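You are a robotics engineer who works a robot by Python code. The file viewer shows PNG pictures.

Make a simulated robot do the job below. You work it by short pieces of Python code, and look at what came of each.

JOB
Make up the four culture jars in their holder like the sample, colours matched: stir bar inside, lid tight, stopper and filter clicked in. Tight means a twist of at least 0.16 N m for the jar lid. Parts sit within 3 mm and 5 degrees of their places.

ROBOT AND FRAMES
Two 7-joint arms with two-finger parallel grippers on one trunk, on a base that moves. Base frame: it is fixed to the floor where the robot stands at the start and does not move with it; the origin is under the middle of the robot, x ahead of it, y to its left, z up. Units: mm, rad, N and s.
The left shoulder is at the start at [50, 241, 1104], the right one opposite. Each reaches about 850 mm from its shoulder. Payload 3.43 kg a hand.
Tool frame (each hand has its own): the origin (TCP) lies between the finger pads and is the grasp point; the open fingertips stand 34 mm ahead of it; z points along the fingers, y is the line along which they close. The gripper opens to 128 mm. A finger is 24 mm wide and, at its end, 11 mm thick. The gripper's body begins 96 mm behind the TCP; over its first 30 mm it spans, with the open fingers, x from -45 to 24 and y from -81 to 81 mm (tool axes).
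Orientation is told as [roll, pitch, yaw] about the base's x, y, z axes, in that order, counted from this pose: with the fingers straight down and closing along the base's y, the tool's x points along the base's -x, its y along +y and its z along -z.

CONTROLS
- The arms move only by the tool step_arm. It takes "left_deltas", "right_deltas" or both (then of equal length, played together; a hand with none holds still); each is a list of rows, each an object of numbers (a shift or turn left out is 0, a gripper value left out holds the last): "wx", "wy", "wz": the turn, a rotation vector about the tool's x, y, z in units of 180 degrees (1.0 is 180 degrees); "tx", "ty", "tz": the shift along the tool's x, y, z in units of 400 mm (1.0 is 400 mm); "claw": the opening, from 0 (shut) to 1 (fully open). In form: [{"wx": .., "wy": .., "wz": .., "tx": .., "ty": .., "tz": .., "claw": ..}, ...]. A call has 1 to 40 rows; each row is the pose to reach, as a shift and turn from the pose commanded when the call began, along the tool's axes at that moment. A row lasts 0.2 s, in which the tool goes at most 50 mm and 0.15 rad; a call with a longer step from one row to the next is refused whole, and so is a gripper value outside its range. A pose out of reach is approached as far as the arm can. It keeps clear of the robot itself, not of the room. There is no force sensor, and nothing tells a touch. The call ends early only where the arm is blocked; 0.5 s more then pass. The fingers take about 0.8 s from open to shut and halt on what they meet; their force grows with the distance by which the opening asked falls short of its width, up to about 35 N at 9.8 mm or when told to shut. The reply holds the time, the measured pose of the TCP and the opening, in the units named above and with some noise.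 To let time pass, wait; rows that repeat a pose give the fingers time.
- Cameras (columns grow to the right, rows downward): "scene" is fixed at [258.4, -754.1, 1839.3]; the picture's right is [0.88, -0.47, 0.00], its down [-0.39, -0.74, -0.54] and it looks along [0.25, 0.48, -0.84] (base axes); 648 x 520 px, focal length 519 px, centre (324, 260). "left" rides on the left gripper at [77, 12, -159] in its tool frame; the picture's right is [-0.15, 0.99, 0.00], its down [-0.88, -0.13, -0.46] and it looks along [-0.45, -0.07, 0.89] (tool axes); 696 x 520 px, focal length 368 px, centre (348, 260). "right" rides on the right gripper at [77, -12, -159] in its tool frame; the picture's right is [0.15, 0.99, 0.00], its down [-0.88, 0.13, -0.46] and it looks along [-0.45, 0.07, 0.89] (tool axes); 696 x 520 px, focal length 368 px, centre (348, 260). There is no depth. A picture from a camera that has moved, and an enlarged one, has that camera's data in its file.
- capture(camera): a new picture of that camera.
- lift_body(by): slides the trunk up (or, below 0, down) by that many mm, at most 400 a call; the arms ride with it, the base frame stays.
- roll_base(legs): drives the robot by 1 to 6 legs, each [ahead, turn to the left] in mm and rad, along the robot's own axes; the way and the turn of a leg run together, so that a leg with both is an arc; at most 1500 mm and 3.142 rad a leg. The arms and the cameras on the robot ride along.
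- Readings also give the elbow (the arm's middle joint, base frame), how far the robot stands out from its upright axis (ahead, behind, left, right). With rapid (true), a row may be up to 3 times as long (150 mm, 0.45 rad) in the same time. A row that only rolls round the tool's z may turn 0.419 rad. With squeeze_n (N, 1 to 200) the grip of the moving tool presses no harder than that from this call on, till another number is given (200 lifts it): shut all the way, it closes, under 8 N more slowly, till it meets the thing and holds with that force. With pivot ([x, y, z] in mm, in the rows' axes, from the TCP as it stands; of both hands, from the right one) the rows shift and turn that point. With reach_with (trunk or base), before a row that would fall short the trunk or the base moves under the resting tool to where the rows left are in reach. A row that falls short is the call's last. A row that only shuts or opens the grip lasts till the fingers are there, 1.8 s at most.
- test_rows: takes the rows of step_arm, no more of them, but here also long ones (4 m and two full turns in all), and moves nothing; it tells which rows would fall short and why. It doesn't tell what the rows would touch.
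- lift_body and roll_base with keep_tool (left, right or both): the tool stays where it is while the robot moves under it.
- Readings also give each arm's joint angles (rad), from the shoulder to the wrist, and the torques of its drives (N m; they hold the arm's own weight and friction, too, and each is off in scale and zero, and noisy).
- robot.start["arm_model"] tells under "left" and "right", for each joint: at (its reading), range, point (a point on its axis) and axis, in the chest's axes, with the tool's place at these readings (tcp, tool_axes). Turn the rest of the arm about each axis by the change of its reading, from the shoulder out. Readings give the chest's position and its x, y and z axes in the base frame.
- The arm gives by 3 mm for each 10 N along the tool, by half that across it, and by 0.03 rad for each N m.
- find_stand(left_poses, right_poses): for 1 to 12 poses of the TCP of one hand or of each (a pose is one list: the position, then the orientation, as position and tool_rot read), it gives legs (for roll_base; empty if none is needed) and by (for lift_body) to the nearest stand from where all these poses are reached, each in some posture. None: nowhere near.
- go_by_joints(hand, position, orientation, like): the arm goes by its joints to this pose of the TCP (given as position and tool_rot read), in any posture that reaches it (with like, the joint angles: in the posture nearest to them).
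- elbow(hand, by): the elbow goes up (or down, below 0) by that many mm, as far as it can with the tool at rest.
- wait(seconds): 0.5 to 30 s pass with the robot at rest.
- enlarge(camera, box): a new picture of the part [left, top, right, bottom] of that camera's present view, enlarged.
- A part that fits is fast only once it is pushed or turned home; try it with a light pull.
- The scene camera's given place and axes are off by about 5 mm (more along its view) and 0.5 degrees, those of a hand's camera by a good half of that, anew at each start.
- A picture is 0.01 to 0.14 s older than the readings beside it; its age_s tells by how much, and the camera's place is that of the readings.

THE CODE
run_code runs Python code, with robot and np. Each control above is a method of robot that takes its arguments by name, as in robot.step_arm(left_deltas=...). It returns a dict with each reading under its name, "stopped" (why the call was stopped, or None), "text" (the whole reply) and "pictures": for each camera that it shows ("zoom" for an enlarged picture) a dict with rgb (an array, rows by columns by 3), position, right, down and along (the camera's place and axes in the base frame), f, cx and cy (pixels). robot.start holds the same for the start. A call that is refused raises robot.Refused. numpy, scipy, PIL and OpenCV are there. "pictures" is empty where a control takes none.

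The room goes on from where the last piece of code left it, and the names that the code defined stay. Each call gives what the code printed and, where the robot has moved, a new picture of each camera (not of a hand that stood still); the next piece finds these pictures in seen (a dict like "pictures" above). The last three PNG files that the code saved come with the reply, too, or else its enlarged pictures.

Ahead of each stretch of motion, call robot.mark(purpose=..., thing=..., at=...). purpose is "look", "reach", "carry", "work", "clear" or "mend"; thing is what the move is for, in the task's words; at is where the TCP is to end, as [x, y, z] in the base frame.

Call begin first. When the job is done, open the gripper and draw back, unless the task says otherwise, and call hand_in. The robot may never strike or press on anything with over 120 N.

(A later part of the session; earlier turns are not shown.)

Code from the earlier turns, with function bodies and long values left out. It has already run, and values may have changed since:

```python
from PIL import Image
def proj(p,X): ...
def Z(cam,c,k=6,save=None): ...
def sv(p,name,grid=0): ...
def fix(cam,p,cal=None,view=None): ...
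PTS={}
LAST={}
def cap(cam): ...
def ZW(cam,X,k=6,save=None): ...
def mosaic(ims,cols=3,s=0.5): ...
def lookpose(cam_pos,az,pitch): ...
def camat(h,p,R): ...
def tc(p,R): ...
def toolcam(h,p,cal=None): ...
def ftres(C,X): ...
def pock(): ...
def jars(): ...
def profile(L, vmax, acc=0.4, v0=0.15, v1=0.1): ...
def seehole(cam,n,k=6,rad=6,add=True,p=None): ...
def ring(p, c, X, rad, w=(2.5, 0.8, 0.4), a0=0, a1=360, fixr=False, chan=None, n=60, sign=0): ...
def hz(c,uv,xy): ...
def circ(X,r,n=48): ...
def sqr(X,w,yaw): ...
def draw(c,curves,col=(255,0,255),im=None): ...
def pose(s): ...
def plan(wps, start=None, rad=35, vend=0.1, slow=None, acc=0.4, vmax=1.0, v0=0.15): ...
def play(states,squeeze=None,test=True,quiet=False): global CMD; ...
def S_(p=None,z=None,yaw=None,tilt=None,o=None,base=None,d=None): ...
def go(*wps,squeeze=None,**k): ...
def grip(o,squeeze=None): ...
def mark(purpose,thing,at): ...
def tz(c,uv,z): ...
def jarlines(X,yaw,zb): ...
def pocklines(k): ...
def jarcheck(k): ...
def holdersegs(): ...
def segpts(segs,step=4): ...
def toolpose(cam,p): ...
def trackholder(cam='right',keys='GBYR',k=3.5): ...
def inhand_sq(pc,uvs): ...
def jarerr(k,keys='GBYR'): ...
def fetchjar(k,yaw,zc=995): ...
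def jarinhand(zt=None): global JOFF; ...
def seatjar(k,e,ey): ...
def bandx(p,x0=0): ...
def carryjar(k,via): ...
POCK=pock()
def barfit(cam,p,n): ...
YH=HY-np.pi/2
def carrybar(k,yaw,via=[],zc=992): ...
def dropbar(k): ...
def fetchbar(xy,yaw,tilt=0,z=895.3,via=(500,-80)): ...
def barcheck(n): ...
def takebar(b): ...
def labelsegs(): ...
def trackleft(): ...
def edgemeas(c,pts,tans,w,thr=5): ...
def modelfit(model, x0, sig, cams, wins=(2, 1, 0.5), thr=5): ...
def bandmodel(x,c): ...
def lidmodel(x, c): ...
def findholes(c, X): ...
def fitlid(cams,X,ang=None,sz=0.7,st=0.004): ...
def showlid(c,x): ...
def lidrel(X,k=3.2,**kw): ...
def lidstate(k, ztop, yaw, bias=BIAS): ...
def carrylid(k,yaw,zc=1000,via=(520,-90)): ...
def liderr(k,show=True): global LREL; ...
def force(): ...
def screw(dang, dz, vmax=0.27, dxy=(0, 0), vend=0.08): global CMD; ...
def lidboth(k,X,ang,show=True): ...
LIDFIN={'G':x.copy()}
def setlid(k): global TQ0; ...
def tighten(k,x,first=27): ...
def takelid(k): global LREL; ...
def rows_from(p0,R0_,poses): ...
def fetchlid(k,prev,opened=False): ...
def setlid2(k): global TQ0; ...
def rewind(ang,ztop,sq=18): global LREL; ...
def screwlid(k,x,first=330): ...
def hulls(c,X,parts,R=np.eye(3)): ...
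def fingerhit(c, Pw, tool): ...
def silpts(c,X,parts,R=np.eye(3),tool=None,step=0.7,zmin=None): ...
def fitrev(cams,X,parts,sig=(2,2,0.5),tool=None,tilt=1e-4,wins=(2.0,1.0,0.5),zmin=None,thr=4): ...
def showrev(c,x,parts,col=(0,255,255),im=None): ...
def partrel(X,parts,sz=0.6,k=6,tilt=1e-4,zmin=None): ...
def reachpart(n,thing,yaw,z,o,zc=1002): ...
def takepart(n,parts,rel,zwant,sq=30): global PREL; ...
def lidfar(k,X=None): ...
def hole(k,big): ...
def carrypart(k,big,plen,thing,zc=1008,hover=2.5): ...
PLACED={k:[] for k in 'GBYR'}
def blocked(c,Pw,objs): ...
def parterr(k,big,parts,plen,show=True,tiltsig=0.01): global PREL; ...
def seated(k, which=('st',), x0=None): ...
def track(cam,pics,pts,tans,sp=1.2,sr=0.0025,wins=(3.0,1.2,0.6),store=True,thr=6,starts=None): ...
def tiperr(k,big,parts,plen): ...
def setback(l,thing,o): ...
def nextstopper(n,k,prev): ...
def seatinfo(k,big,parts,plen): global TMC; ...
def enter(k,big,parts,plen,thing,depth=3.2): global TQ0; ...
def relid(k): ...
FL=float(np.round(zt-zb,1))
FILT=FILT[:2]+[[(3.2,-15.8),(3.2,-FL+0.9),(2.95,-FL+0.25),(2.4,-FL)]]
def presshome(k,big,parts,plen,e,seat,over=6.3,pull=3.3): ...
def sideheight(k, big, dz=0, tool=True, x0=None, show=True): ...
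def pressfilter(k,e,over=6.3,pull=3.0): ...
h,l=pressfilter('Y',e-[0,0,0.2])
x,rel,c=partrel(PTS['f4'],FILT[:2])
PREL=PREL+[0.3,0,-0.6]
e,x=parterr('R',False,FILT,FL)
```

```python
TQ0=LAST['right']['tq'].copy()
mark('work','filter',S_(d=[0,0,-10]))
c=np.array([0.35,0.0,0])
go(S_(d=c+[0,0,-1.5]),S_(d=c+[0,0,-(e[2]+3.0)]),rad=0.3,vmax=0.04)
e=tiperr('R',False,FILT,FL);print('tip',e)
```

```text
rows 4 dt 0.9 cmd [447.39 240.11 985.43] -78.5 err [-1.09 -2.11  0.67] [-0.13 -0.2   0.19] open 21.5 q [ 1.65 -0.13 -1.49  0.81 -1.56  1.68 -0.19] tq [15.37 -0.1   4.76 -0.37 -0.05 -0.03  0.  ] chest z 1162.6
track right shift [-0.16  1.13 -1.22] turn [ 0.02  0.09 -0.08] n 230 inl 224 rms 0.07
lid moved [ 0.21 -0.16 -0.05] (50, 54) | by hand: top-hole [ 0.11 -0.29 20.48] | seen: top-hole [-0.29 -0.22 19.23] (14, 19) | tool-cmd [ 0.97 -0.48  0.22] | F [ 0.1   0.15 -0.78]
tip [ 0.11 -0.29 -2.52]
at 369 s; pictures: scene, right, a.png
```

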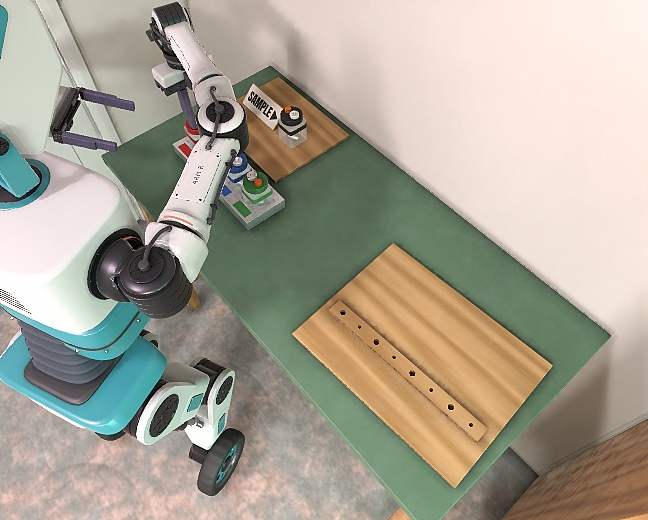

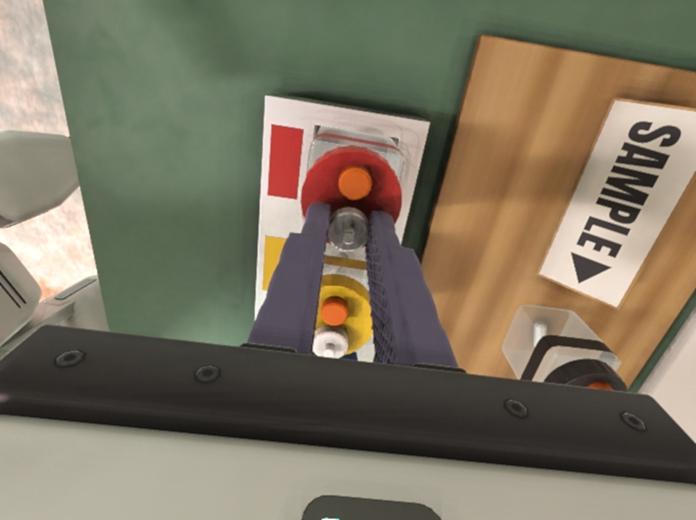

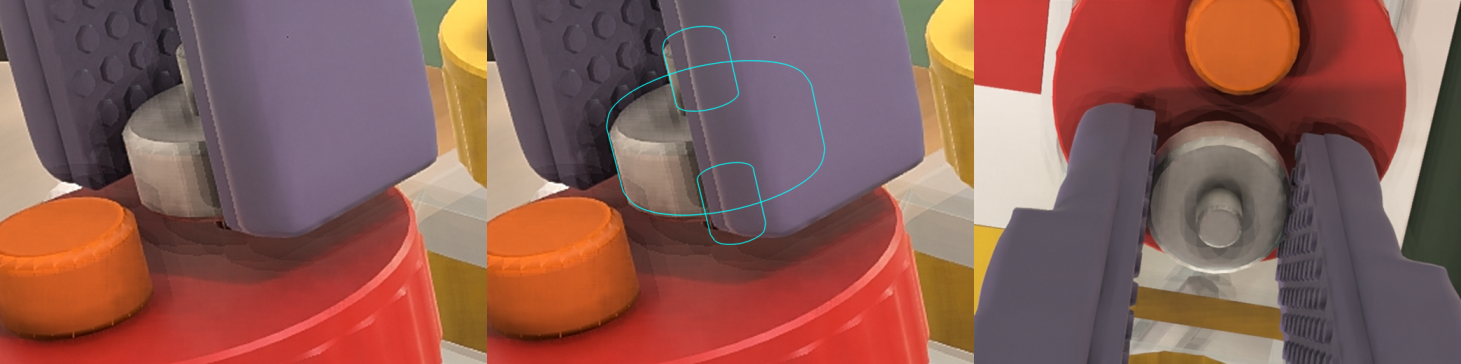

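```python
h,l=pressfilter('R',e-[0,0,0.3])
```

```text
rows 4 dt 1.1 cmd [447.34 240.26 975.06] -78.5 err [-0.74 -1.66  6.04] [ 0.08 -0.39  0.19] open 21.5 q [ 1.65 -0.13 -1.5   0.81 -1.57  1.67 -0.19] tq [ 9.82  0.4   2.44  0.02 -0.05 -0.4   0.05] chest z 1162.1
R filter above lid 16.30 (0, 0) lid z 945.59 (70, 72)
pressed: F [-0.06 -1.19 10.67] lid moved [ 0.49 -0.02 -0.26]
rows 3 dt 0.8 cmd [447.34 240.26 984.36] -78.5 err [ 0.56 -0.36 -2.36] [-0.31 -0.18  0.3 ] open 21.5 q [ 1.65 -0.14 -1.49  0.79 -1.56  1.68 -0.2 ] tq [16.42 -0.55  5.09 -0.09  0.14 -0.2   0.05] chest z 1162.3
R filter above lid 16.30 (0, 0) lid z 946.73 (56, 73)
pulled: F [ 0.73 -0.45 -2.24] lid moved [1.15 0.98 0.88]
at 371 s; pictures: scene, a.png
```

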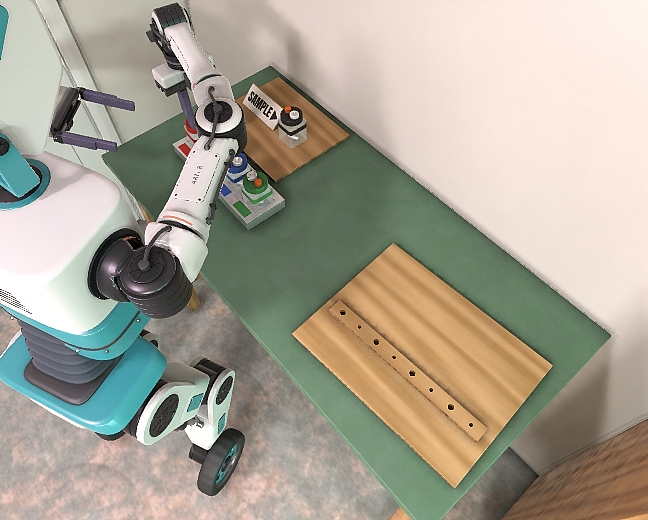

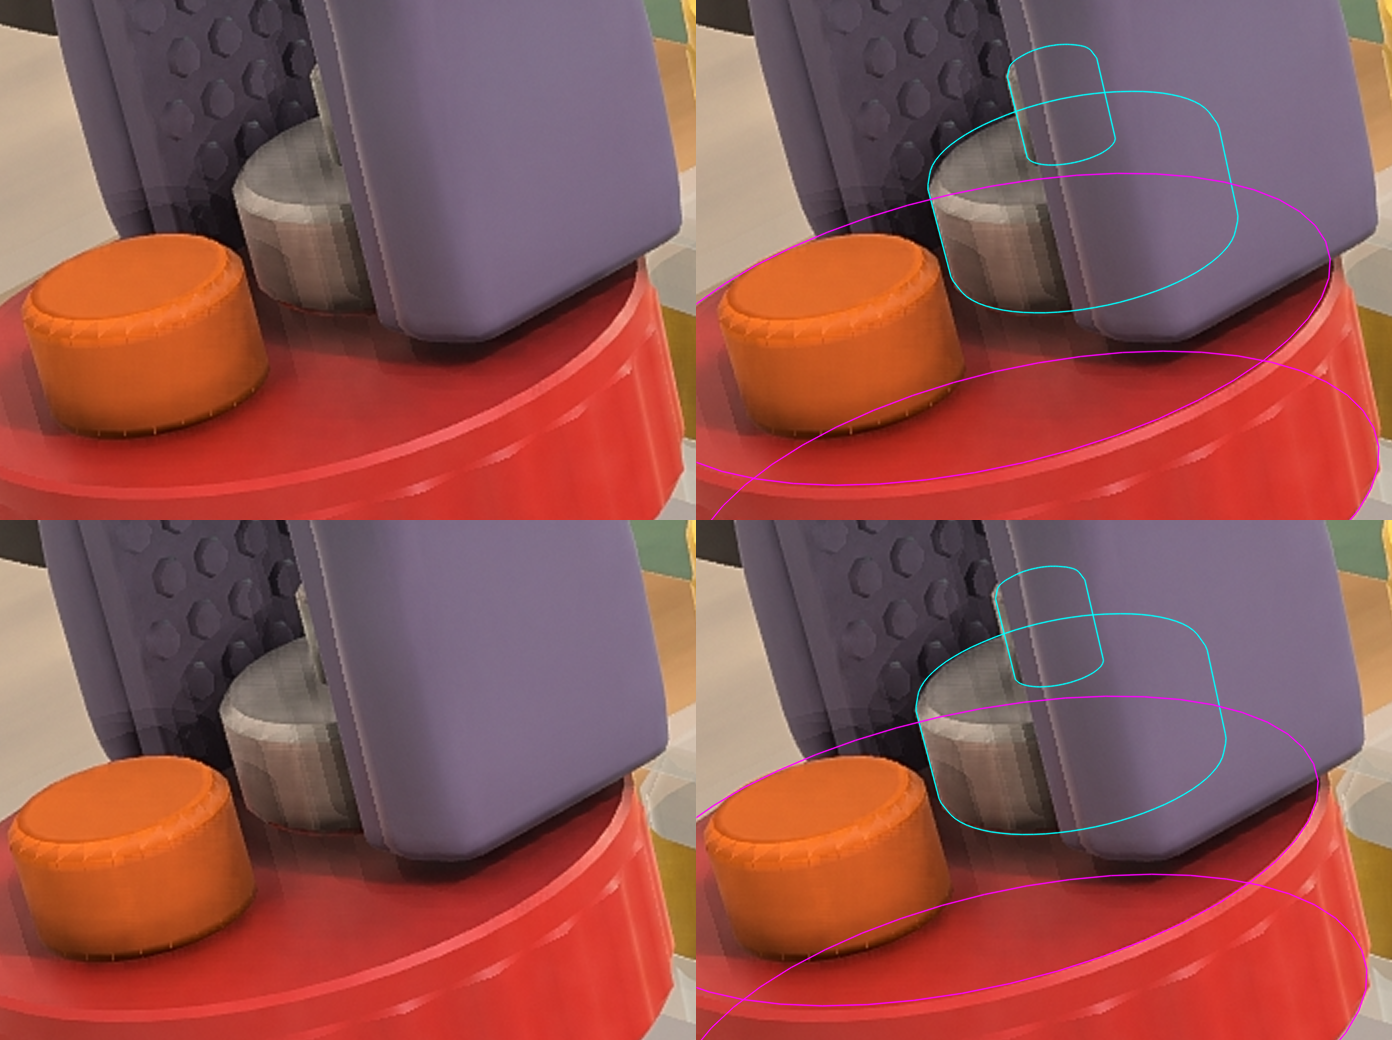

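```python
im0=np.array(Image.open('a.png'))[:520];z1=LAST['right']['p'][2]
go(S_(d=[-0.3,-0.2,2.2]),vmax=0.08)
h2,xl2,ims2=sideheight('R',False,dz=1+max(LAST['right']['p'][2]-z1,1));l=xl2[:3]-LIDFIN['R'][:3];print('pulled: F',force(),'lid moved',l)
sv(np.vstack([im0,mosaic(ims2,2,1)]),'a.png')
```

```text
rows 1 dt 0.5 cmd [447.04 240.06 986.56] -78.5 err [ 0.56  1.54 -0.56] [-0.18 -0.27  0.3 ] open 21.5 q [ 1.66 -0.14 -1.49  0.79 -1.56  1.68 -0.2 ] tq [16.   -0.45  5.39  0.07  0.33 -0.21  0.07] chest z 1162.5
R filter above lid 16.34 (0, 0) lid z 949.28 (65, 72)
pulled: F [ 1.45 -0.47 -2.23] lid moved [1.08 1.   3.43]
at 371 s; pictures: scene, a.png
```

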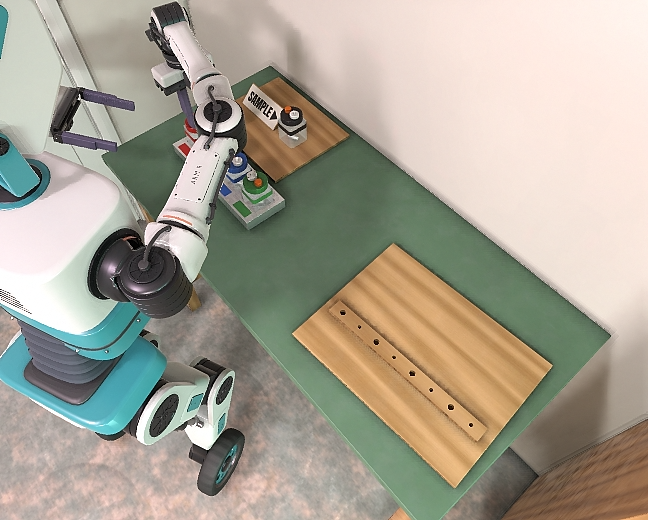

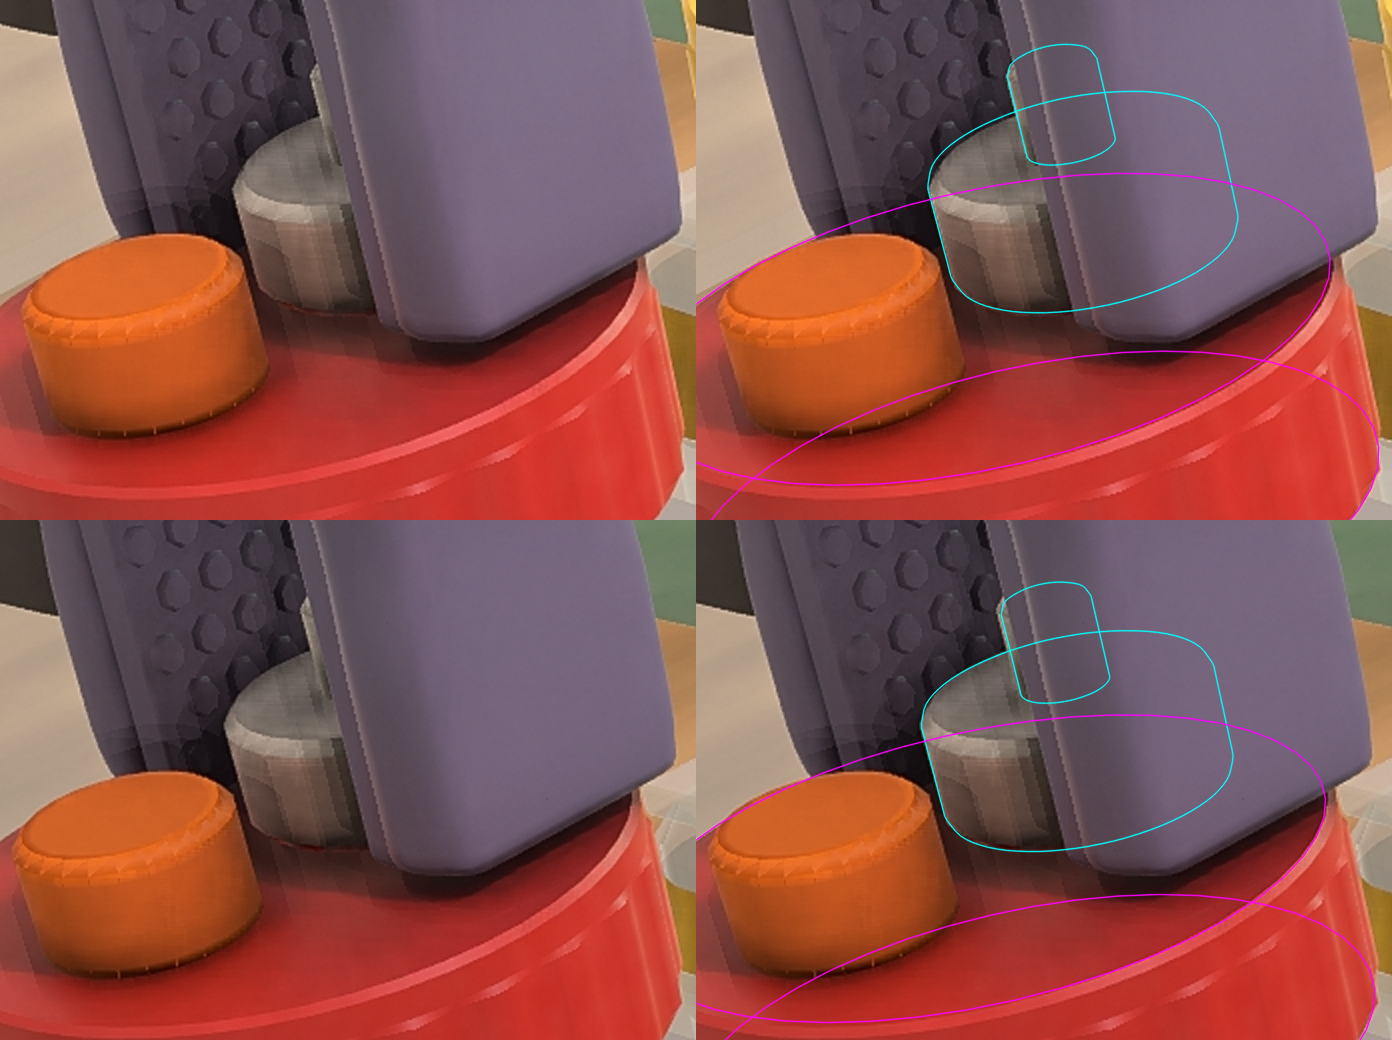

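```python
setback(l,'filter',31)
PLACED['R']=PLACED['R'][:1]+[(hole('R',False)+[0,0,16.2],FILT[:2])]
g=S_((470,-130),1060,o=100)
mark('clear','filter',g)
go(S_(z=1030),g,rad=[18])
```

```text
rows 3 dt 1.1 cmd [446.39 239.46 982.43] -78.5 err [-0.99  2.64 -0.63] [ 0.25 -0.07  0.25] open 31.3 q [ 1.65 -0.13 -1.49  0.81 -1.56  1.67 -0.19] tq [14.75  0.79  5.02 -0.39  0.02  0.03 -0.03] chest z 1162.5
rows 12 dt 3.3 cmd [ 470. -130. 1060.] -78.5 err [-0.3  0.8 -1.8] [ 0.11  0.02 -0.15] open 99.9 q [ 1.76  1.1  -1.31  2.17 -1.24  1.87 -0.01] tq [ 8.19 -1.73  5.41 -1.98  0.06  0.09 -0.04] chest z 1164.3
at 375 s; pictures: scene, right
```

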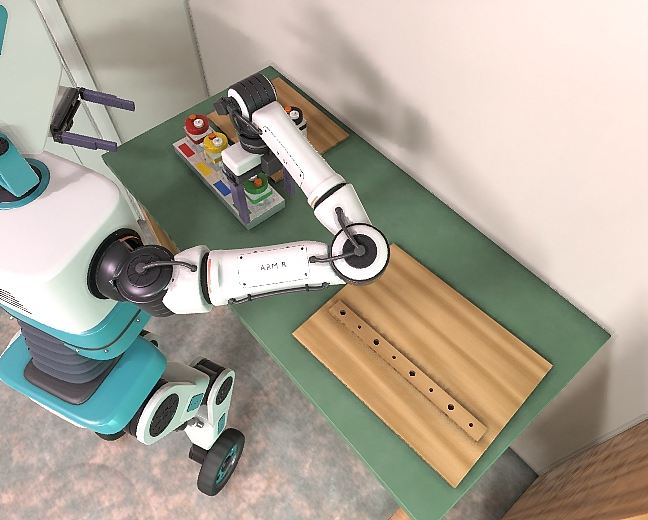

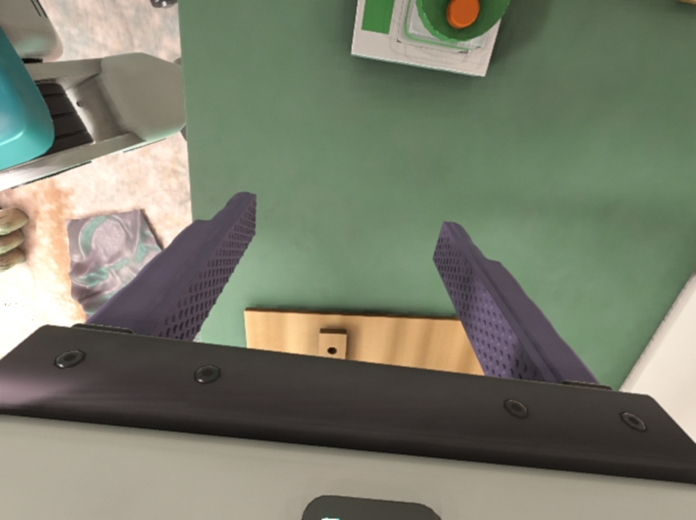

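```python
ims=[]
for k in 'GBYR':
    h,xl,im=sideheight(k,False,tool=False); h2,xl2,im2=sideheight(k,True,tool=False)
    print('   lid - pocket',xl[:2]-POCK[k][:2])
    ims.append(im[1])
sv(mosaic(ims,2,1),'a.png')
base=fix('left',cap('left'))
sv(Z('left',proj(base,(POCK['B']+POCK['Y'])/2+[0,15,40]),1.9)['rgb'],'b.png')
sv(mosaic([ZW('left',np.r_[POCK[k][:2],895],5) for k in 'GBYR'],2,1),'c.png')
```

```text
G filter above lid 16.16 (69, 82) lid z 945.89 (69, 74)
G stopper above lid 9.02 (39, 52) lid z 945.84 (69, 72)
   lid - pocket [-0.01  0.03]
B filter above lid 16.10 (62, 77) lid z 945.97 (83, 88)
B stopper above lid 8.92 (43, 53) lid z 945.97 (82, 89)
   lid - pocket [-0.01 -0.19]
Y filter above lid 16.04 (63, 76) lid z 945.86 (80, 85)
Y stopper above lid 8.88 (46, 54) lid z 945.86 (80, 85)
   lid - pocket [0.5  0.12]
R filter above lid 16.18 (65, 70) lid z 945.63 (83, 86)
R stopper above lid 8.84 (43, 47) lid z 945.64 (82, 86)
   lid - pocket [-0.16  0.39]
at 375 s; pictures: a.png, b.png, c.png
```

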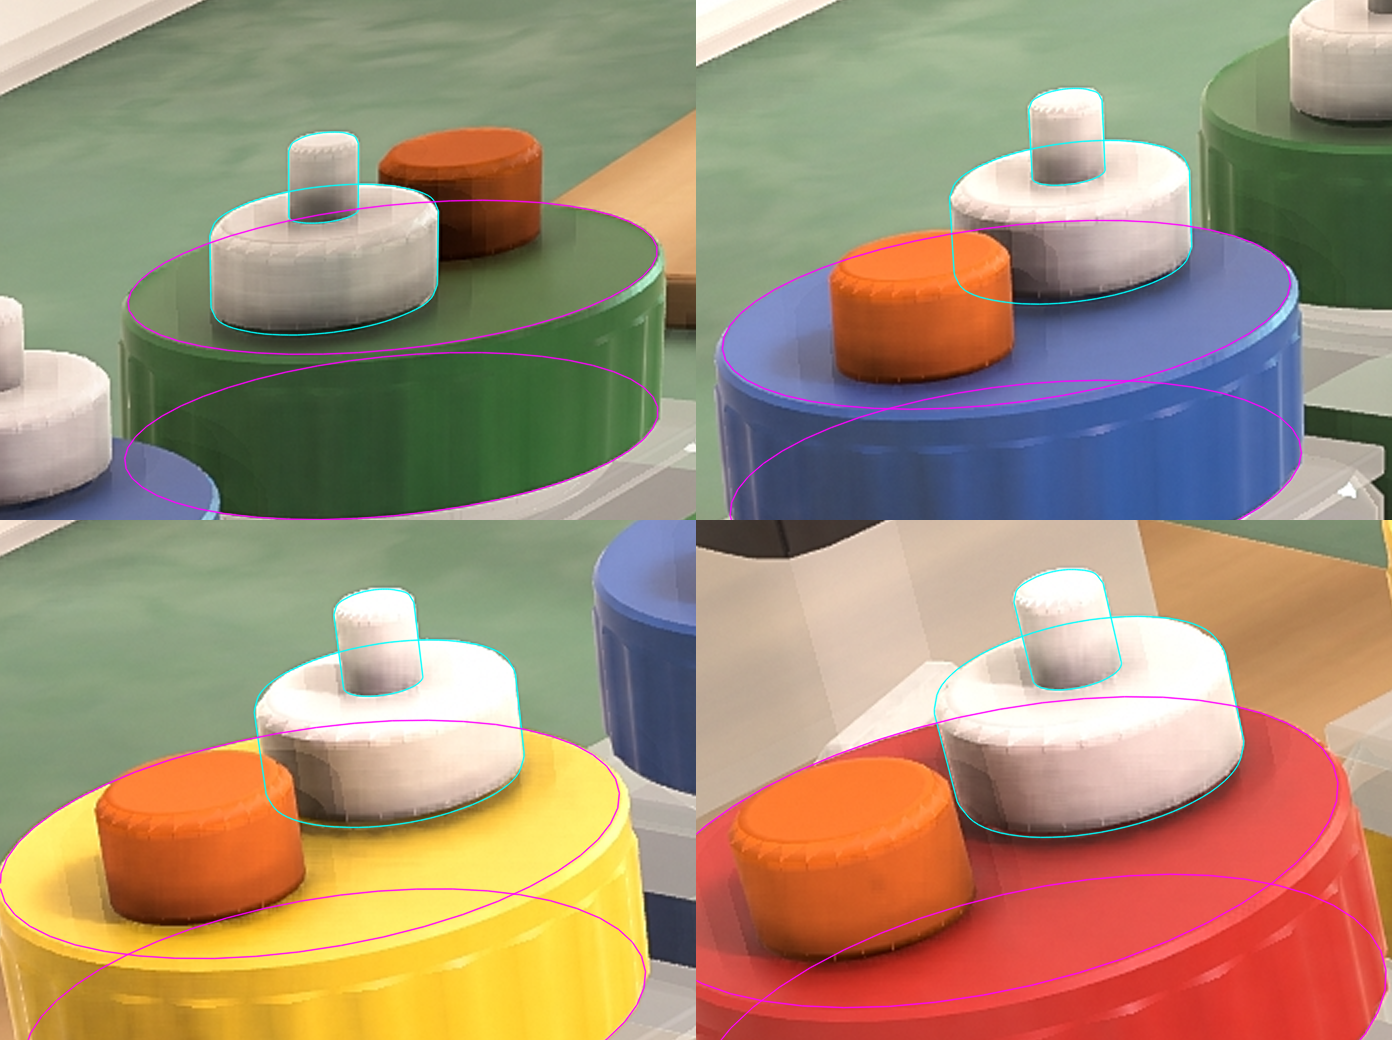

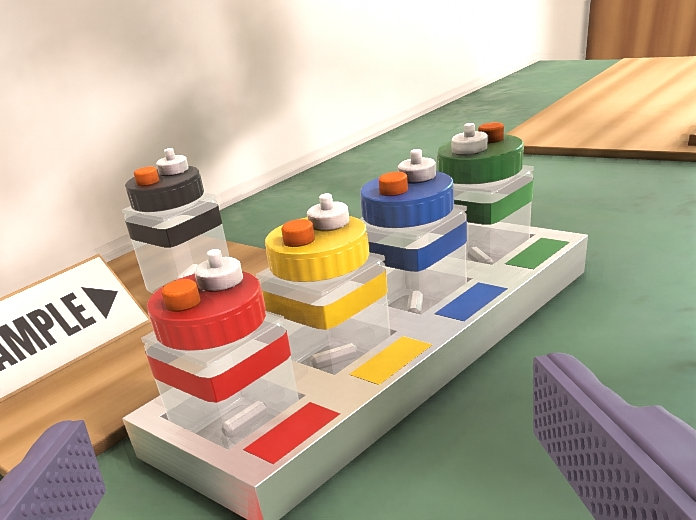

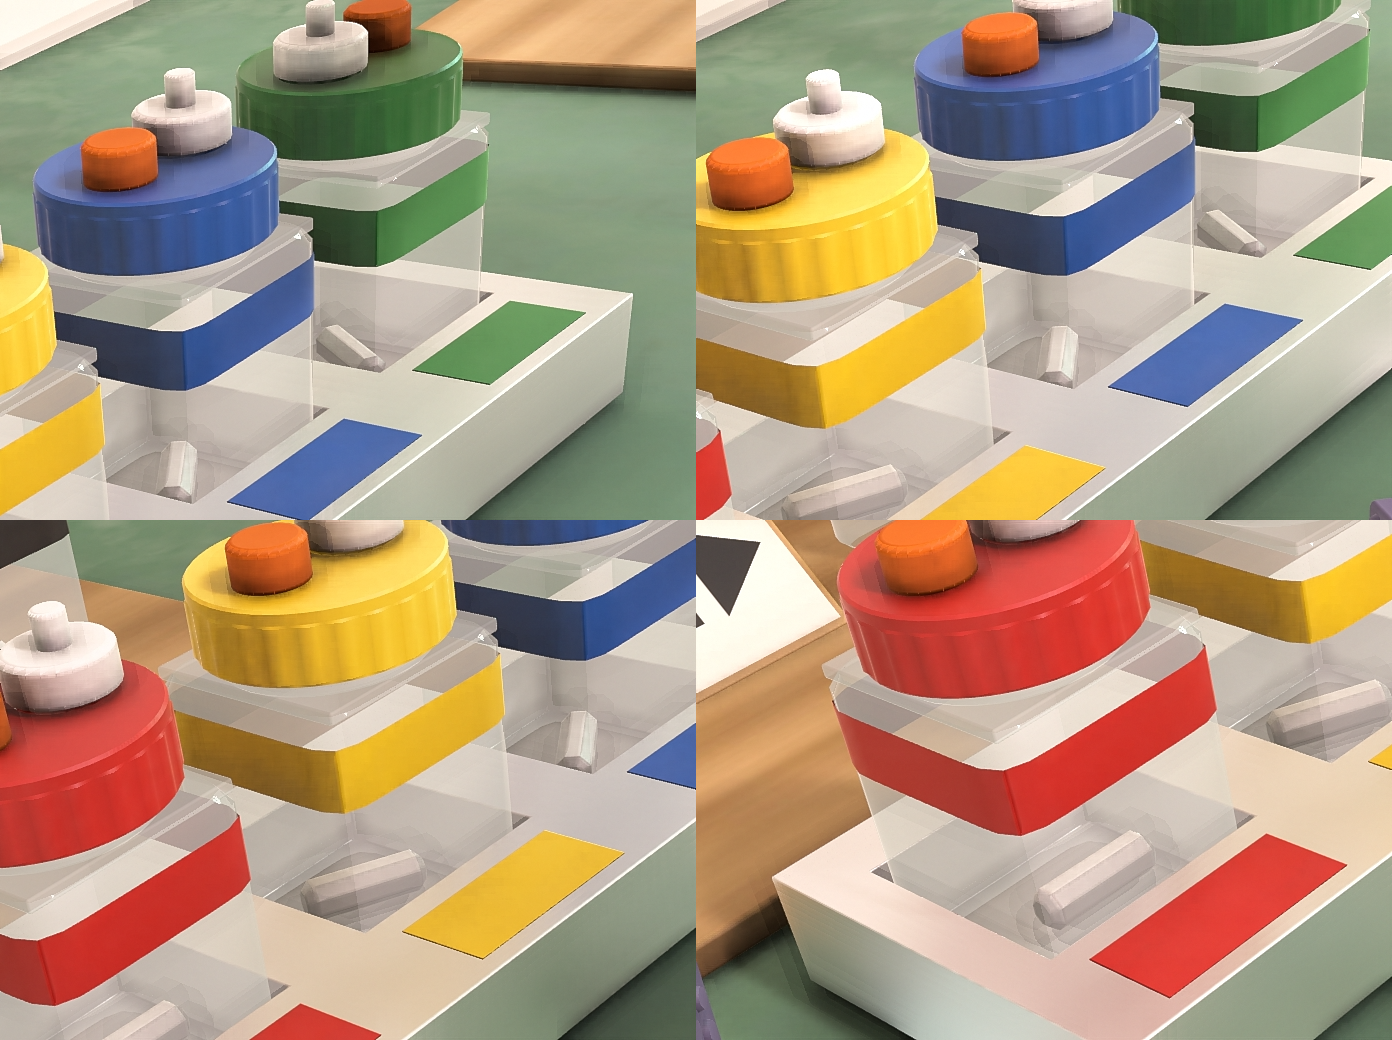

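Request:
hand_in()

```text
Handed in.
```

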